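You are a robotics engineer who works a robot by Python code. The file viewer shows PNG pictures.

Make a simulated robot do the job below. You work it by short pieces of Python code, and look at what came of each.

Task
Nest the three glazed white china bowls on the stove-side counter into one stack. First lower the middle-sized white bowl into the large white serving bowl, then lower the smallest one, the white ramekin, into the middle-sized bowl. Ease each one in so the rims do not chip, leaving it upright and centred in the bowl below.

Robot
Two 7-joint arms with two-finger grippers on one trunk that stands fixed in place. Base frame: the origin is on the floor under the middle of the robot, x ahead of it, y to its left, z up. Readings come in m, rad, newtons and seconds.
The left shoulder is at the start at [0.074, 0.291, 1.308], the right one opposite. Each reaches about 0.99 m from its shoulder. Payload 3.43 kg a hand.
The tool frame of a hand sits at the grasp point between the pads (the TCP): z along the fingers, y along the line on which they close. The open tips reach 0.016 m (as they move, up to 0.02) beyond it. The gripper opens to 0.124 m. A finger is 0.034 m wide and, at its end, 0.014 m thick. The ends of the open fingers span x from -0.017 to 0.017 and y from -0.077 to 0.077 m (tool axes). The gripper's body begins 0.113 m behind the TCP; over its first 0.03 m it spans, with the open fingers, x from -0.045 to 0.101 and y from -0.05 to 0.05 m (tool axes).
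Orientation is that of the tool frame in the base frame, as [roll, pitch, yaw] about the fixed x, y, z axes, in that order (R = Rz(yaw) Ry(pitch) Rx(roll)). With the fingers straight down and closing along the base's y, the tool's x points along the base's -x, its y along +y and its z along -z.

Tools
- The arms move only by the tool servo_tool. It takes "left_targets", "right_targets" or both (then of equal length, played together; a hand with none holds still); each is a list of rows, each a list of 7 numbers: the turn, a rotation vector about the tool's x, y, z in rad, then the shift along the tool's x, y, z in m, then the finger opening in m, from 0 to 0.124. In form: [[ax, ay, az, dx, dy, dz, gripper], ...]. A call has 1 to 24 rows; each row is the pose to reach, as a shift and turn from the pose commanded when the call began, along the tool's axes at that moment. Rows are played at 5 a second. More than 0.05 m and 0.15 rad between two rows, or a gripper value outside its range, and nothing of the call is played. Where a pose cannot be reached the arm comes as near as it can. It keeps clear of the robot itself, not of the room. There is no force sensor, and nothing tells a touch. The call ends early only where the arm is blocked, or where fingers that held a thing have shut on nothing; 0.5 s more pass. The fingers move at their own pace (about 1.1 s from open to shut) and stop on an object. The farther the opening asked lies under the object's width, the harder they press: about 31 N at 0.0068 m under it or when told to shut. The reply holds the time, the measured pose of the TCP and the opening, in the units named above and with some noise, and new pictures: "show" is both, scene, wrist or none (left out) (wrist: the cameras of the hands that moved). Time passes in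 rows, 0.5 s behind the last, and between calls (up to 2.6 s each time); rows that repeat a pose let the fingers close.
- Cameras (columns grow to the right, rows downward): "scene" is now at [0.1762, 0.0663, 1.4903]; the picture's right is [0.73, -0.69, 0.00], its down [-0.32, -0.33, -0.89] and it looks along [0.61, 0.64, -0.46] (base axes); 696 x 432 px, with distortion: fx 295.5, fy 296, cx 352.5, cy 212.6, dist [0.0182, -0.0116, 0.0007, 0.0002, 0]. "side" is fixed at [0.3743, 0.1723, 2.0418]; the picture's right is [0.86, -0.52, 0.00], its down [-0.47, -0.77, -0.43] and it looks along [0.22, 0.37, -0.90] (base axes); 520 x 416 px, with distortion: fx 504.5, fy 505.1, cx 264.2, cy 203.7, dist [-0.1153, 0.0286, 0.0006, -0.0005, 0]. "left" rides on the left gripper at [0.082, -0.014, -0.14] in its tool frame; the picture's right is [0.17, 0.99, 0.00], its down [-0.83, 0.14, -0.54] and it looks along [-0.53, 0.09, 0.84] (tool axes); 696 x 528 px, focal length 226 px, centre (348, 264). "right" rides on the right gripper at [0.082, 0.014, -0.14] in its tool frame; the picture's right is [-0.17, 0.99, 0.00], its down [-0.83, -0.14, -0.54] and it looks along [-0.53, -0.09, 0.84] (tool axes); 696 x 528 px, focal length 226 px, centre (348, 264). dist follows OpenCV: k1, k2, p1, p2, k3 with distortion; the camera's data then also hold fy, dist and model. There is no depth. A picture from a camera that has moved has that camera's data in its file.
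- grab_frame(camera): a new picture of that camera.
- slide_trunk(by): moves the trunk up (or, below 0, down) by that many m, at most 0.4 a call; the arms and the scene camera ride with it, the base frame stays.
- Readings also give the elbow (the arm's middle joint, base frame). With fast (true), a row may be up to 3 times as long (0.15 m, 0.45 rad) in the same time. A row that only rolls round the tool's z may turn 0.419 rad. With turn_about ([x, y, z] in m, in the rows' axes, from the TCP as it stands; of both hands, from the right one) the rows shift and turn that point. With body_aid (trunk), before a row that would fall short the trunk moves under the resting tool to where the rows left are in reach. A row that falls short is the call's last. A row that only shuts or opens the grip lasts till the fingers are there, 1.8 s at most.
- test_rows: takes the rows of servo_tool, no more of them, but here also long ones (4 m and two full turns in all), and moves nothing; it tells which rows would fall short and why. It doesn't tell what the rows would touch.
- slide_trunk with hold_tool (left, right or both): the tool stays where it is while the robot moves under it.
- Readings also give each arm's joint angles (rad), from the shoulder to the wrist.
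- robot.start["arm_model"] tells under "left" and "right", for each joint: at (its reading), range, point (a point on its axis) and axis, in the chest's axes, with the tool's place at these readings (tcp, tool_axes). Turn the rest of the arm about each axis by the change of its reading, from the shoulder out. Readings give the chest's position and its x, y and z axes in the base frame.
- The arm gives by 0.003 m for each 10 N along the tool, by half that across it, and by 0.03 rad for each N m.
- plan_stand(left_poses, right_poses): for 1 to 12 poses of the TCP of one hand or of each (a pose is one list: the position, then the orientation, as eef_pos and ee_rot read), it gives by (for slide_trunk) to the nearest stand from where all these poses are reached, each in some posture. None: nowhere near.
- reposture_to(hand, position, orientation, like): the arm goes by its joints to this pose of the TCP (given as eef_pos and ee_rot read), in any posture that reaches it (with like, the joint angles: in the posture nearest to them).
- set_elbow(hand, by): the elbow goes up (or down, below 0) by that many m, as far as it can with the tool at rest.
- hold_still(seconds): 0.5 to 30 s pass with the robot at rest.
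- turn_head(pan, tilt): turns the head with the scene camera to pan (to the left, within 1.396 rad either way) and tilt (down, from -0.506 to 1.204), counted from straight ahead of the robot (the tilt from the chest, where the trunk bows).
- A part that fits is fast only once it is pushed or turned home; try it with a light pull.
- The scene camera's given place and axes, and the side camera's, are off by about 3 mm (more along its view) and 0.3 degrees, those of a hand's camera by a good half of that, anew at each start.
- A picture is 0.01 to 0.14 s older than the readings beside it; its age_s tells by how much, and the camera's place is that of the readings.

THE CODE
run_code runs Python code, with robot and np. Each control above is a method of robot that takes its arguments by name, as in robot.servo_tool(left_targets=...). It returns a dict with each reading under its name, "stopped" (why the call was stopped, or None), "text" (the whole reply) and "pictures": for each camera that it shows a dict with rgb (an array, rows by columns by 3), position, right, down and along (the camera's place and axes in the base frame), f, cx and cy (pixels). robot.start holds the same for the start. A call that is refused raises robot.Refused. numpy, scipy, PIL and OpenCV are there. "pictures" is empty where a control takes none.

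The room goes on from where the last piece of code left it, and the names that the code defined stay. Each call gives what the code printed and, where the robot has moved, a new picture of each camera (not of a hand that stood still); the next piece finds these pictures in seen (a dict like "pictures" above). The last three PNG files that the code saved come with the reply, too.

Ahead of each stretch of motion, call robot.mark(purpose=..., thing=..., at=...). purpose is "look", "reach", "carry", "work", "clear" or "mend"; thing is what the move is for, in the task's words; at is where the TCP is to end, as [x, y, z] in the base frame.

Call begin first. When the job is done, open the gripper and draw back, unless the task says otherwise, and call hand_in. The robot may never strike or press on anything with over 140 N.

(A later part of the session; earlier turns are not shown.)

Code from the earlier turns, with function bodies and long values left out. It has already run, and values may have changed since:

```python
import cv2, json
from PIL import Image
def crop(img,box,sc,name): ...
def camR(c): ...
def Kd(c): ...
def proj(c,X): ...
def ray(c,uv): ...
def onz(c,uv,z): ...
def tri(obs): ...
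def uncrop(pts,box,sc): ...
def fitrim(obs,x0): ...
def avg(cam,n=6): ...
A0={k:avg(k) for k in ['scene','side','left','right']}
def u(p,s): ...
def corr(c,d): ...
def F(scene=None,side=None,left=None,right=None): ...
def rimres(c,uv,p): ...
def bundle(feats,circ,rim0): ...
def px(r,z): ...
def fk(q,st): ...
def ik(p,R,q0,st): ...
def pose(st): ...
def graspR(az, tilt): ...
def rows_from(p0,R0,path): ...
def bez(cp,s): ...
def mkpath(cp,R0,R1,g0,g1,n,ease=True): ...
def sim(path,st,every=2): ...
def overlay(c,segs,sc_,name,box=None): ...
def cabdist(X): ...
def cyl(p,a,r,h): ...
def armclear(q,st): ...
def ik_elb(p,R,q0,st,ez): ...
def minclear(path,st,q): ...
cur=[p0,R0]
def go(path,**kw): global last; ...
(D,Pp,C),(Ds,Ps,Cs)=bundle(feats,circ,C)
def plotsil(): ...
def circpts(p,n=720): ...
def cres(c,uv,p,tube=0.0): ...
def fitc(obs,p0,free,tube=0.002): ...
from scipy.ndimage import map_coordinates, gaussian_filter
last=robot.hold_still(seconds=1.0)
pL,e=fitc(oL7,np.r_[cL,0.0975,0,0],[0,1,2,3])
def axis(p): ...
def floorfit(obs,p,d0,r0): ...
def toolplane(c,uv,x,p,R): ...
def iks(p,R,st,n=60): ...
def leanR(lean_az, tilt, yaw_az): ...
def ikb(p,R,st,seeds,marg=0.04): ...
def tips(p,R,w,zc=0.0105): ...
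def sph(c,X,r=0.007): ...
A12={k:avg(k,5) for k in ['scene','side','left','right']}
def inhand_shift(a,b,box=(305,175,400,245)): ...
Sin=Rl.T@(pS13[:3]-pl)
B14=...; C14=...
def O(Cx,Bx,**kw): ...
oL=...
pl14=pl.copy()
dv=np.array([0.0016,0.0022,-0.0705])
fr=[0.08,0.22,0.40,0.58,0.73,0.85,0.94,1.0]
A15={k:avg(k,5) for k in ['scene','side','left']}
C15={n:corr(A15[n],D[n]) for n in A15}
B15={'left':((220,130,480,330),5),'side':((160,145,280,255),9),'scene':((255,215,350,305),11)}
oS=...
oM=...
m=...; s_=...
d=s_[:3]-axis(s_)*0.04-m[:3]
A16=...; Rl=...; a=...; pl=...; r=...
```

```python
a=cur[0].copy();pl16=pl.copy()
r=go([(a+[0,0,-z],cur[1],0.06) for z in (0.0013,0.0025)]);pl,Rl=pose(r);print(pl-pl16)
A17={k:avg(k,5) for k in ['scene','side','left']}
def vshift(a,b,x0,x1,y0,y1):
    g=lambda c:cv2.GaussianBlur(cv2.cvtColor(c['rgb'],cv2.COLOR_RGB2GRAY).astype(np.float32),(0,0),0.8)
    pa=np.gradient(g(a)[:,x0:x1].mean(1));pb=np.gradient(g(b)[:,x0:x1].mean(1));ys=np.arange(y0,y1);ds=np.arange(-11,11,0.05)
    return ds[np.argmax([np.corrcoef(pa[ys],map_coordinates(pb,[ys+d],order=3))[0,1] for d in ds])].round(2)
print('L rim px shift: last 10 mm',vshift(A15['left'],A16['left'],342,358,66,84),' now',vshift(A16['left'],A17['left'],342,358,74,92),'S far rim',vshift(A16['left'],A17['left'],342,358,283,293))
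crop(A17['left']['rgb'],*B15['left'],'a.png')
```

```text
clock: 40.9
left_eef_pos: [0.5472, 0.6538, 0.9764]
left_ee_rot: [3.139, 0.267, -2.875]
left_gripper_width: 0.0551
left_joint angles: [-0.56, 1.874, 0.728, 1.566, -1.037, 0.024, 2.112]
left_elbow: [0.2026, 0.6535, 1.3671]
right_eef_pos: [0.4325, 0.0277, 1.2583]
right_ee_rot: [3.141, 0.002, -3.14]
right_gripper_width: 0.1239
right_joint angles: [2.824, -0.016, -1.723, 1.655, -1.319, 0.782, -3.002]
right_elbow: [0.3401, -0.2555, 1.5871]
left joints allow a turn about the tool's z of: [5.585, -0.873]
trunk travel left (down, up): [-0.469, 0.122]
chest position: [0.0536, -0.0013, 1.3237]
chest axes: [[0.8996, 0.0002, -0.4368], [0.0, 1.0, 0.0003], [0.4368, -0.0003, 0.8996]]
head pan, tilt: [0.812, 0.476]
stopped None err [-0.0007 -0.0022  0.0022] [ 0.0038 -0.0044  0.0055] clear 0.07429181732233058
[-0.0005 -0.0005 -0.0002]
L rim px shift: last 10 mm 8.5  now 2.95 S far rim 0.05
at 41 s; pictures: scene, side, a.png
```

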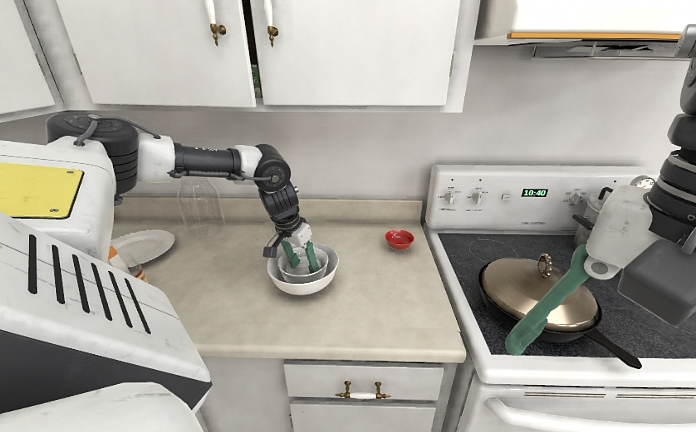

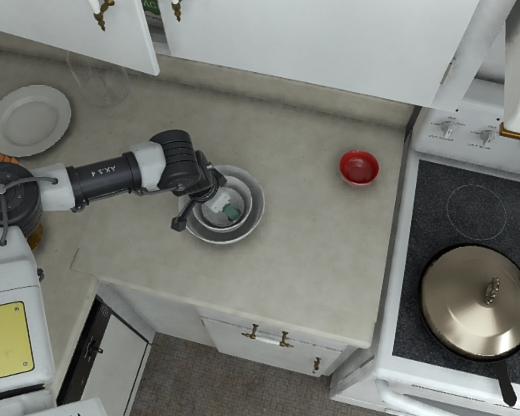

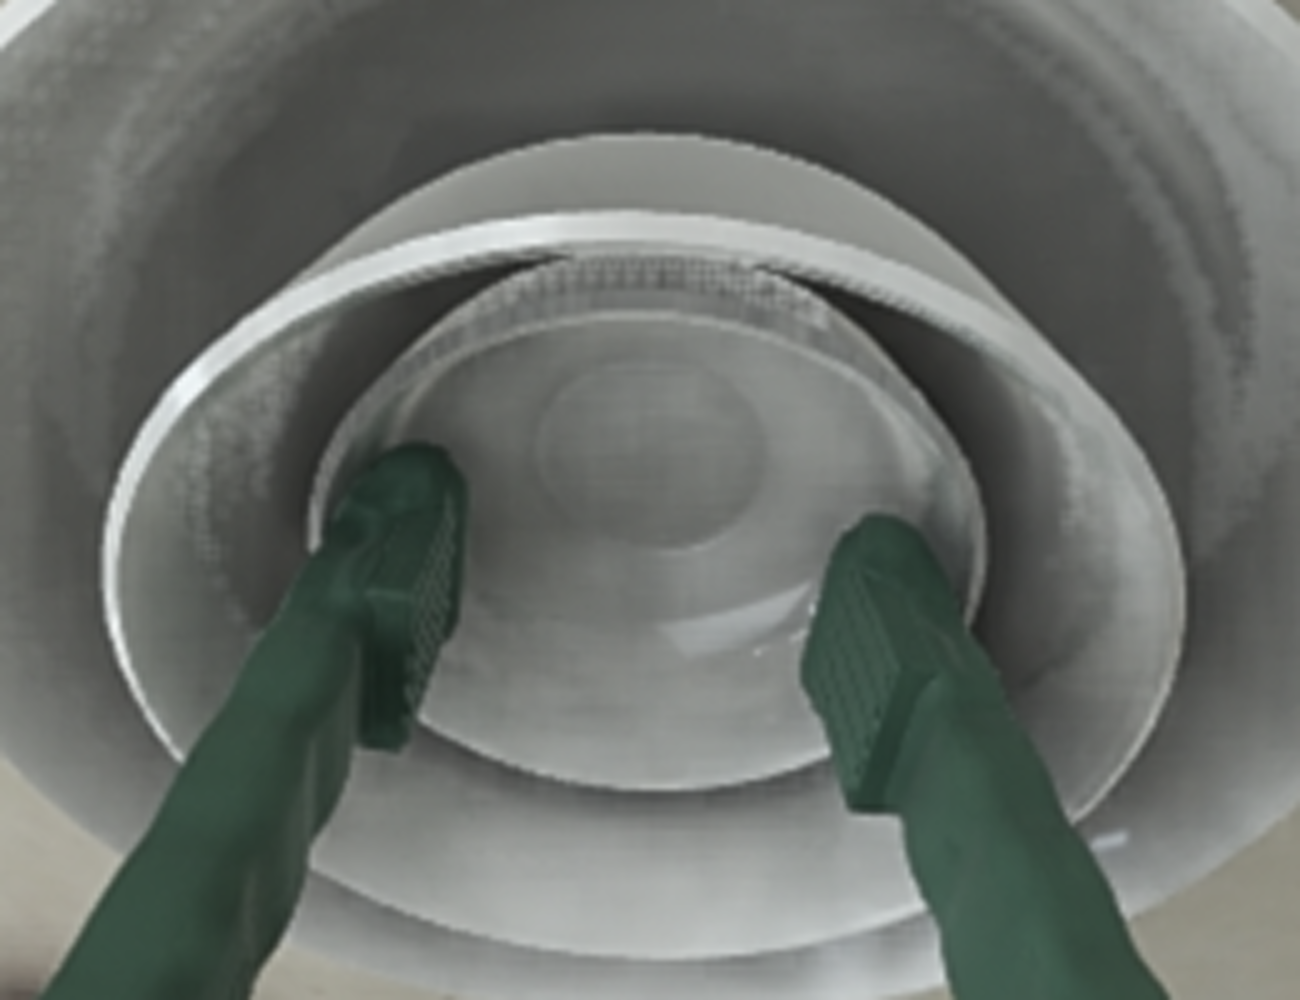

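```python
a=cur[0].copy();Ra=cur[1].copy()
fin=np.array([0.41,0.57,1.13])
pp=mkpath([a+[0,0,0.003],a+[0,0,0.085],a+[-0.02,-0.012,0.115],fin],Ra,Ra,0,0,13)
path=[(a+[0,0,0.002],Ra,0.04),(a+[0,0,0.002],Ra,0.038)]
g=0.038
for p,R,_ in pp:
    if p[2]>1.05:g=min(0.124,g+0.015)
    path.append((p,R,g))
mc=minclear(path,last,np.array(last['left_joint angles']));print(mc,[(p.round(3),round(g,3)) for p,R,g in path])
t=robot.test_rows(left_targets=rows_from(*cur,path))['text'];print(t)
if 'every' in t and mc[0]>0.035:
    robot.mark(purpose='clear',thing='white ramekin',at=[float(v) for v in fin])
    r=go([(a,Ra,0.038)])
    if r['left_gripper_width']<0.044 and not r['stopped']:
        r=go(path[2:]);pl,Rl=pose(r)
        A18={k:avg(k,5) for k in ['scene','side','left']};C18={n:corr(A18[n],D[n]) for n in A18}
        B18={'left':((290,215,450,345),7),'side':((160,145,280,255),9),'scene':((255,215,350,305),11)}
        for k,n in zip(B18,'abc'):crop(A18[k]['rgb'],*B18[k],n+'.png')
```

```text
(np.float64(0.04975164766734468), np.float64(0.00011868671781456462), array([ 0.7298,  1.8117, -0.0315,  2.1763, -1.4658,  0.1392,  2.4303])) [(array([0.548, 0.656, 0.976]), 0.04), (array([0.548, 0.656, 0.976]), 0.038), (array([0.548, 0.656, 0.989]), 0.038), (array([0.547, 0.655, 1.004]), 0.038), (array([0.545, 0.654, 1.022]), 0.038), (array([0.539, 0.651, 1.042]), 0.038), (array([0.529, 0.645, 1.061]), 0.053), (array([0.515, 0.636, 1.077]), 0.068), (array([0.498, 0.625, 1.09 ]), 0.083), (array([0.481, 0.614, 1.101]), 0.098), (array([0.463, 0.603, 1.109]), 0.113), (array([0.447, 0.593, 1.116]), 0.124), (array([0.432, 0.584, 1.122]), 0.124), (array([0.419, 0.576, 1.127]), 0.124), (array([0.41, 0.57, 1.13]), 0.124)]
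every row is in reach
clock: 41.9
left_eef_pos: [0.5464, 0.6537, 0.9727]
left_ee_rot: [-3.141, 0.263, -2.881]
left_gripper_width: 0.0383
left_joint angles: [-0.564, 1.874, 0.726, 1.562, -1.031, 0.031, 2.105]
left_elbow: [0.2007, 0.6516, 1.3652]
right_eef_pos: [0.4329, 0.0278, 1.2584]
right_ee_rot: [3.141, 0.002, -3.14]
right_gripper_width: 0.1239
right_joint angles: [2.826, -0.016, -1.723, 1.655, -1.319, 0.784, -3.002]
right_elbow: [0.3401, -0.2555, 1.5871]
left joints allow a turn about the tool's z of: [5.585, -0.873]
trunk travel left (down, up): [-0.469, 0.122]
chest position: [0.0541, -0.0011, 1.3236]
chest axes: [[0.8993, 0.0001, -0.4372], [0.0, 1.0, 0.0002], [0.4372, -0.0001, 0.8993]]
head pan, tilt: [0.812, 0.476]
stopped None err [-0.0015 -0.0023 -0.0015] [-0.0002 -0.0013 -0.0014] clear 0.07514331268939341
clock: 44.9
left_eef_pos: [0.4103, 0.5684, 1.1295]
left_ee_rot: [3.141, 0.264, -2.882]
left_gripper_width: 0.1242
left_joint angles: [0.721, 1.838, -0.044, 2.189, -1.431, 0.145, 2.443]
left_elbow: [0.0777, 0.662, 1.4225]
right_eef_pos: [0.4328, 0.0277, 1.2584]
right_ee_rot: [3.141, 0.0, -3.14]
right_gripper_width: 0.1239
right_joint angles: [2.822, -0.016, -1.724, 1.655, -1.318, 0.782, -3.002]
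right_elbow: [0.3401, -0.2555, 1.5871]
left joints allow a turn about the tool's z of: [5.411, -0.524]
trunk travel left (down, up): [-0.469, 0.122]
chest position: [0.0538, -0.0012, 1.3241]
chest axes: [[0.8998, 0.0001, -0.4363], [0.0, 1.0, 0.0003], [0.4363, -0.0002, 0.8998]]
head pan, tilt: [0.812, 0.476]
stopped None err [ 0.0003 -0.0016 -0.0005] [ 0.0011 -0.002  -0.0021] clear 0.1643030880954074
at 45 s; pictures: scene, left, side, a.png, b.png, c.png
```

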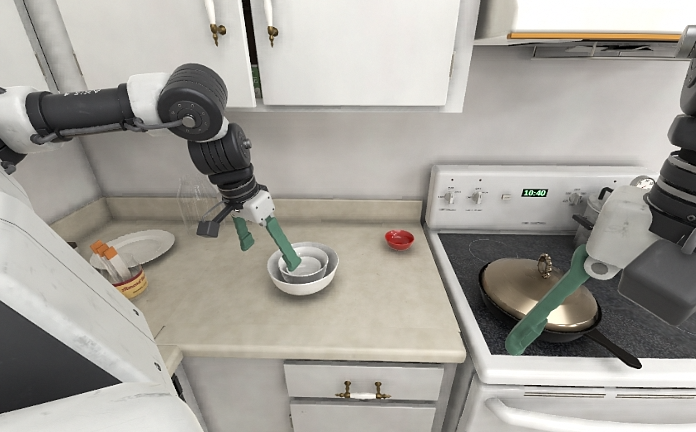

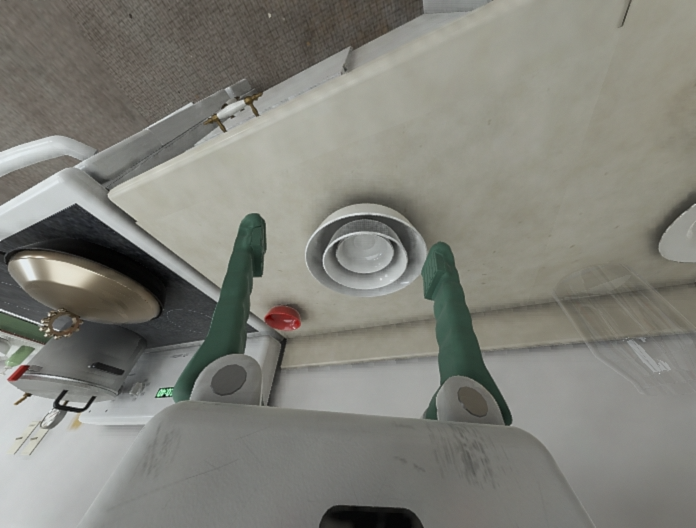

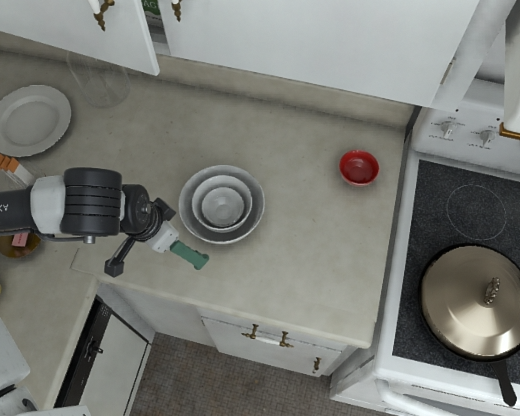

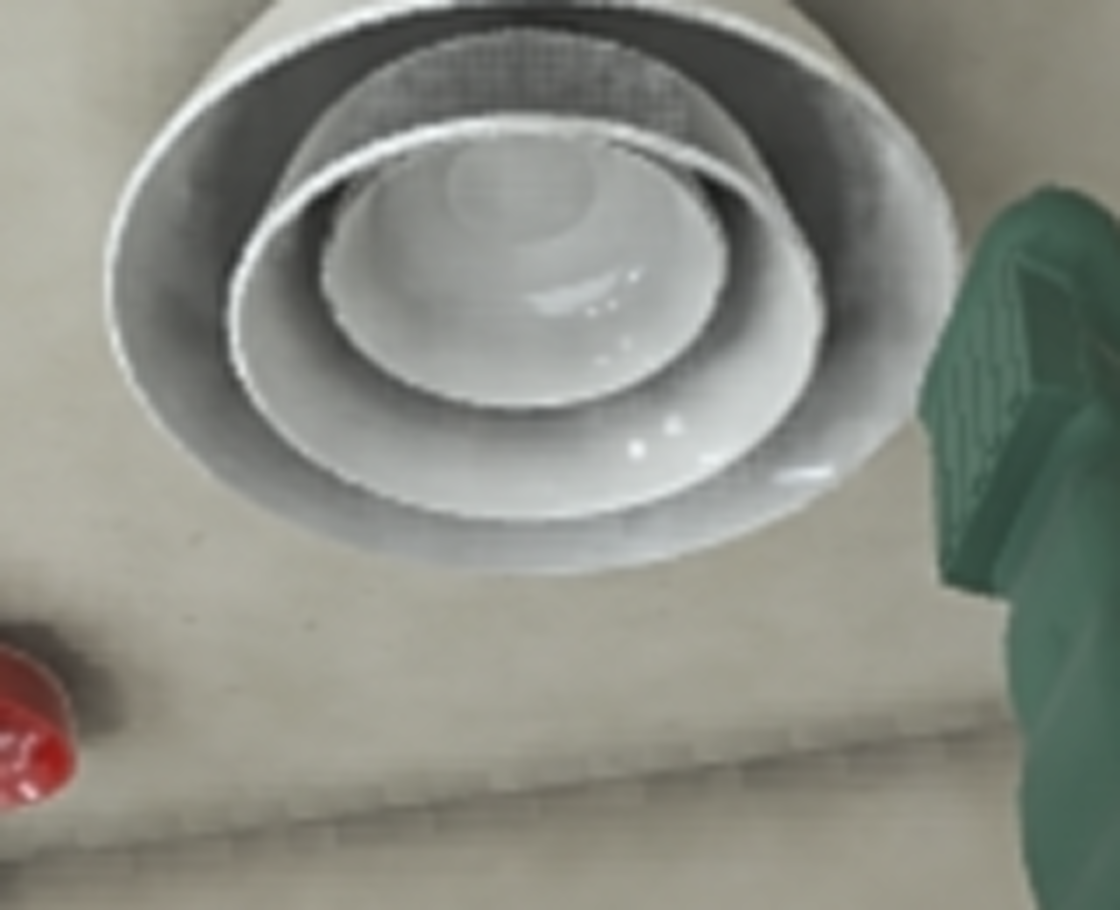

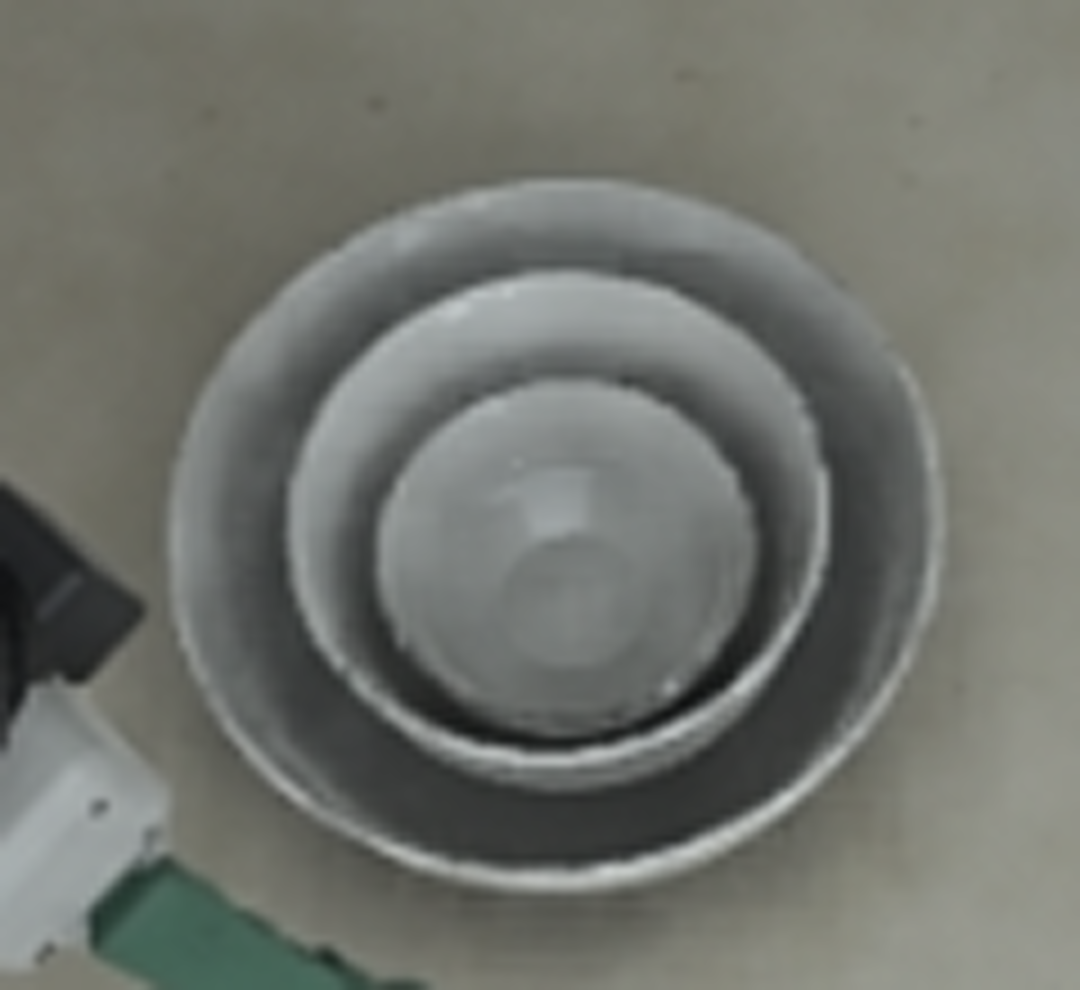

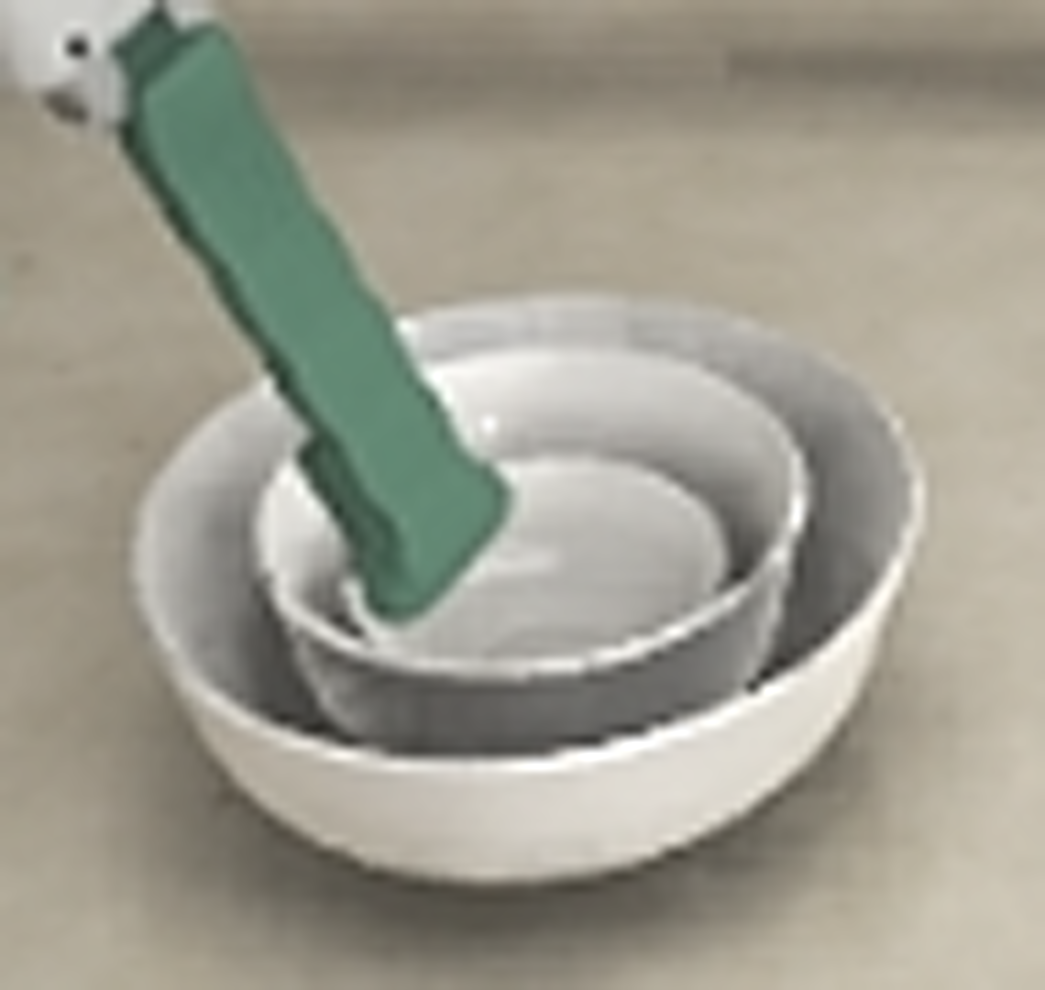

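```python
oS=O(C18,B18,left=[(345,190),(320,265),(350,340),(430,392),(530,408),(630,385),(705,325),(728,255),(705,190)],side=[(375,560),(400,470),(470,405),(570,377),(670,402),(735,470),(758,550),(730,650),(660,715),(565,737),(470,712),(400,645)],scene=[(520,458),(590,455),(670,480),(722,535),(724,575),(345,595)])
oM=O(C18,B18,left=[(228,320),(255,235),(340,160),(440,120),(530,112),(640,130),(740,185),(805,260),(825,320),(795,400),(710,475),(620,511),(520,521),(410,503),(310,452),(248,385)],side=[(285,525),(315,420),(410,318),(560,270),(700,302),(795,390),(831,500),(805,625),(720,720),(560,768),(420,735),(320,645)],scene=[(450,357),(580,345),(700,370),(785,435),(808,500),(770,580),(670,647),(520,678),(380,660),(285,605),(254,535)])
oL=O(C18,B18,left=[(103,285),(135,180),(225,72),(340,12),(780,38),(880,135),(950,230),(900,430),(780,520),(660,562),(530,576),(390,555),(250,492),(150,400)],side=[(167,540),(205,390),(340,245),(570,178),(740,220),(870,330),(944,520),(890,710),(780,820),(550,892),(360,843),(225,720)],scene=[(440,310),(580,294),(740,318),(870,390),(925,490),(890,590),(780,685),(620,755),(470,772),(290,745),(170,665),(132,560),(190,440)])
s_,e1=fitc(oS,[0.547,0.652,0.97,0.0482,0,0],[0,1,2,4,5]);m,e2=fitc(oM,[0.547,0.652,0.992,0.068,0,0],[0,1,2,4,5]);l,e3=fitc(oL,pL,[0,1,2,4,5])
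for n,p,e in [('S',s_,e1),('M',m,e2),('L',l,e3)]:print(n,p[:3],'tilt deg %.1f'%np.degrees(np.hypot(*p[4:])),e)
print('S-M',s_[:3]-m[:3],'M-L',m[:3]-l[:3])
Image.fromarray(cv2.resize(np.hstack([A0['side']['rgb'],A18['side']['rgb']]),None,fx=1.5,fy=1.5)).save('a.png')
```

```text
S [0.5468 0.651  0.9691] tilt deg 1.1 0.39
M [0.5475 0.6512 0.9925] tilt deg 1.6 0.41
L [0.5463 0.6511 0.9903] tilt deg 1.5 0.67
S-M [-0.0007 -0.0001 -0.0234] M-L [0.0012 0.0001 0.0022]
at 45 s; pictures: a.png
```

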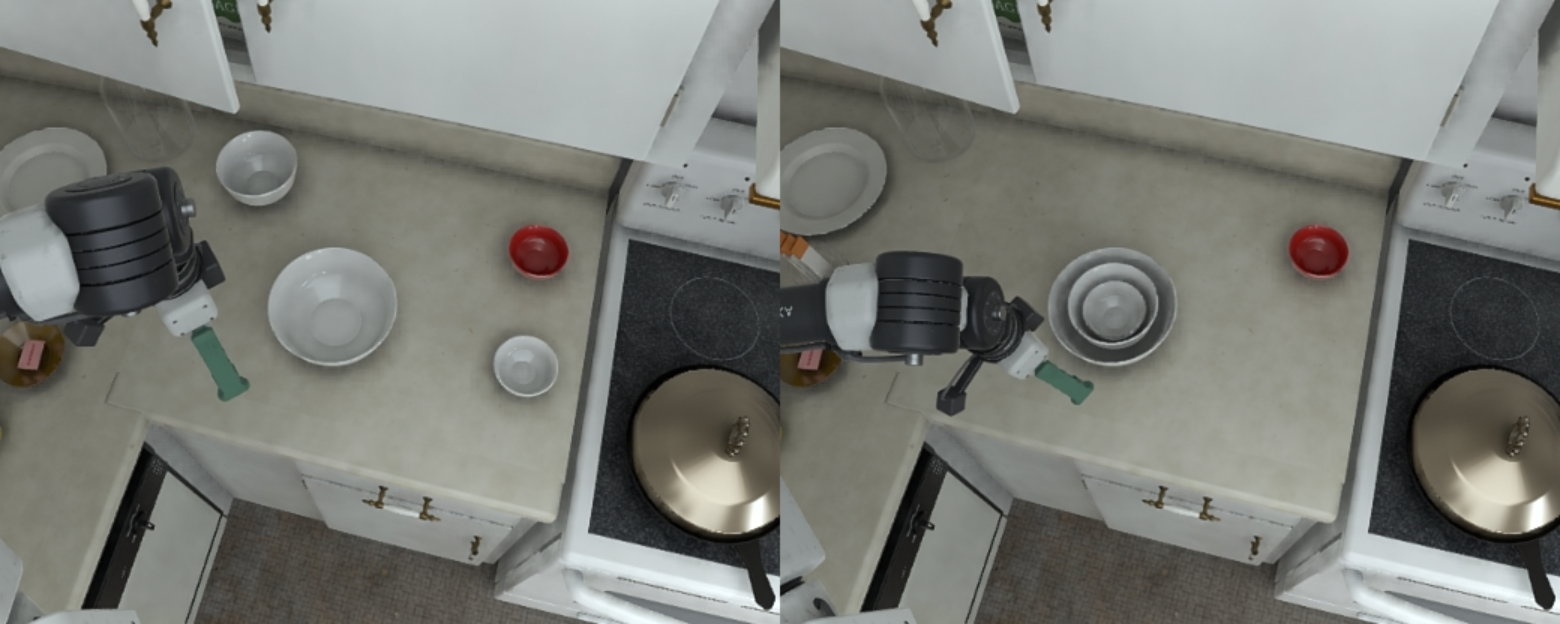

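Request:
hand_in()

```text
Handed in.
```

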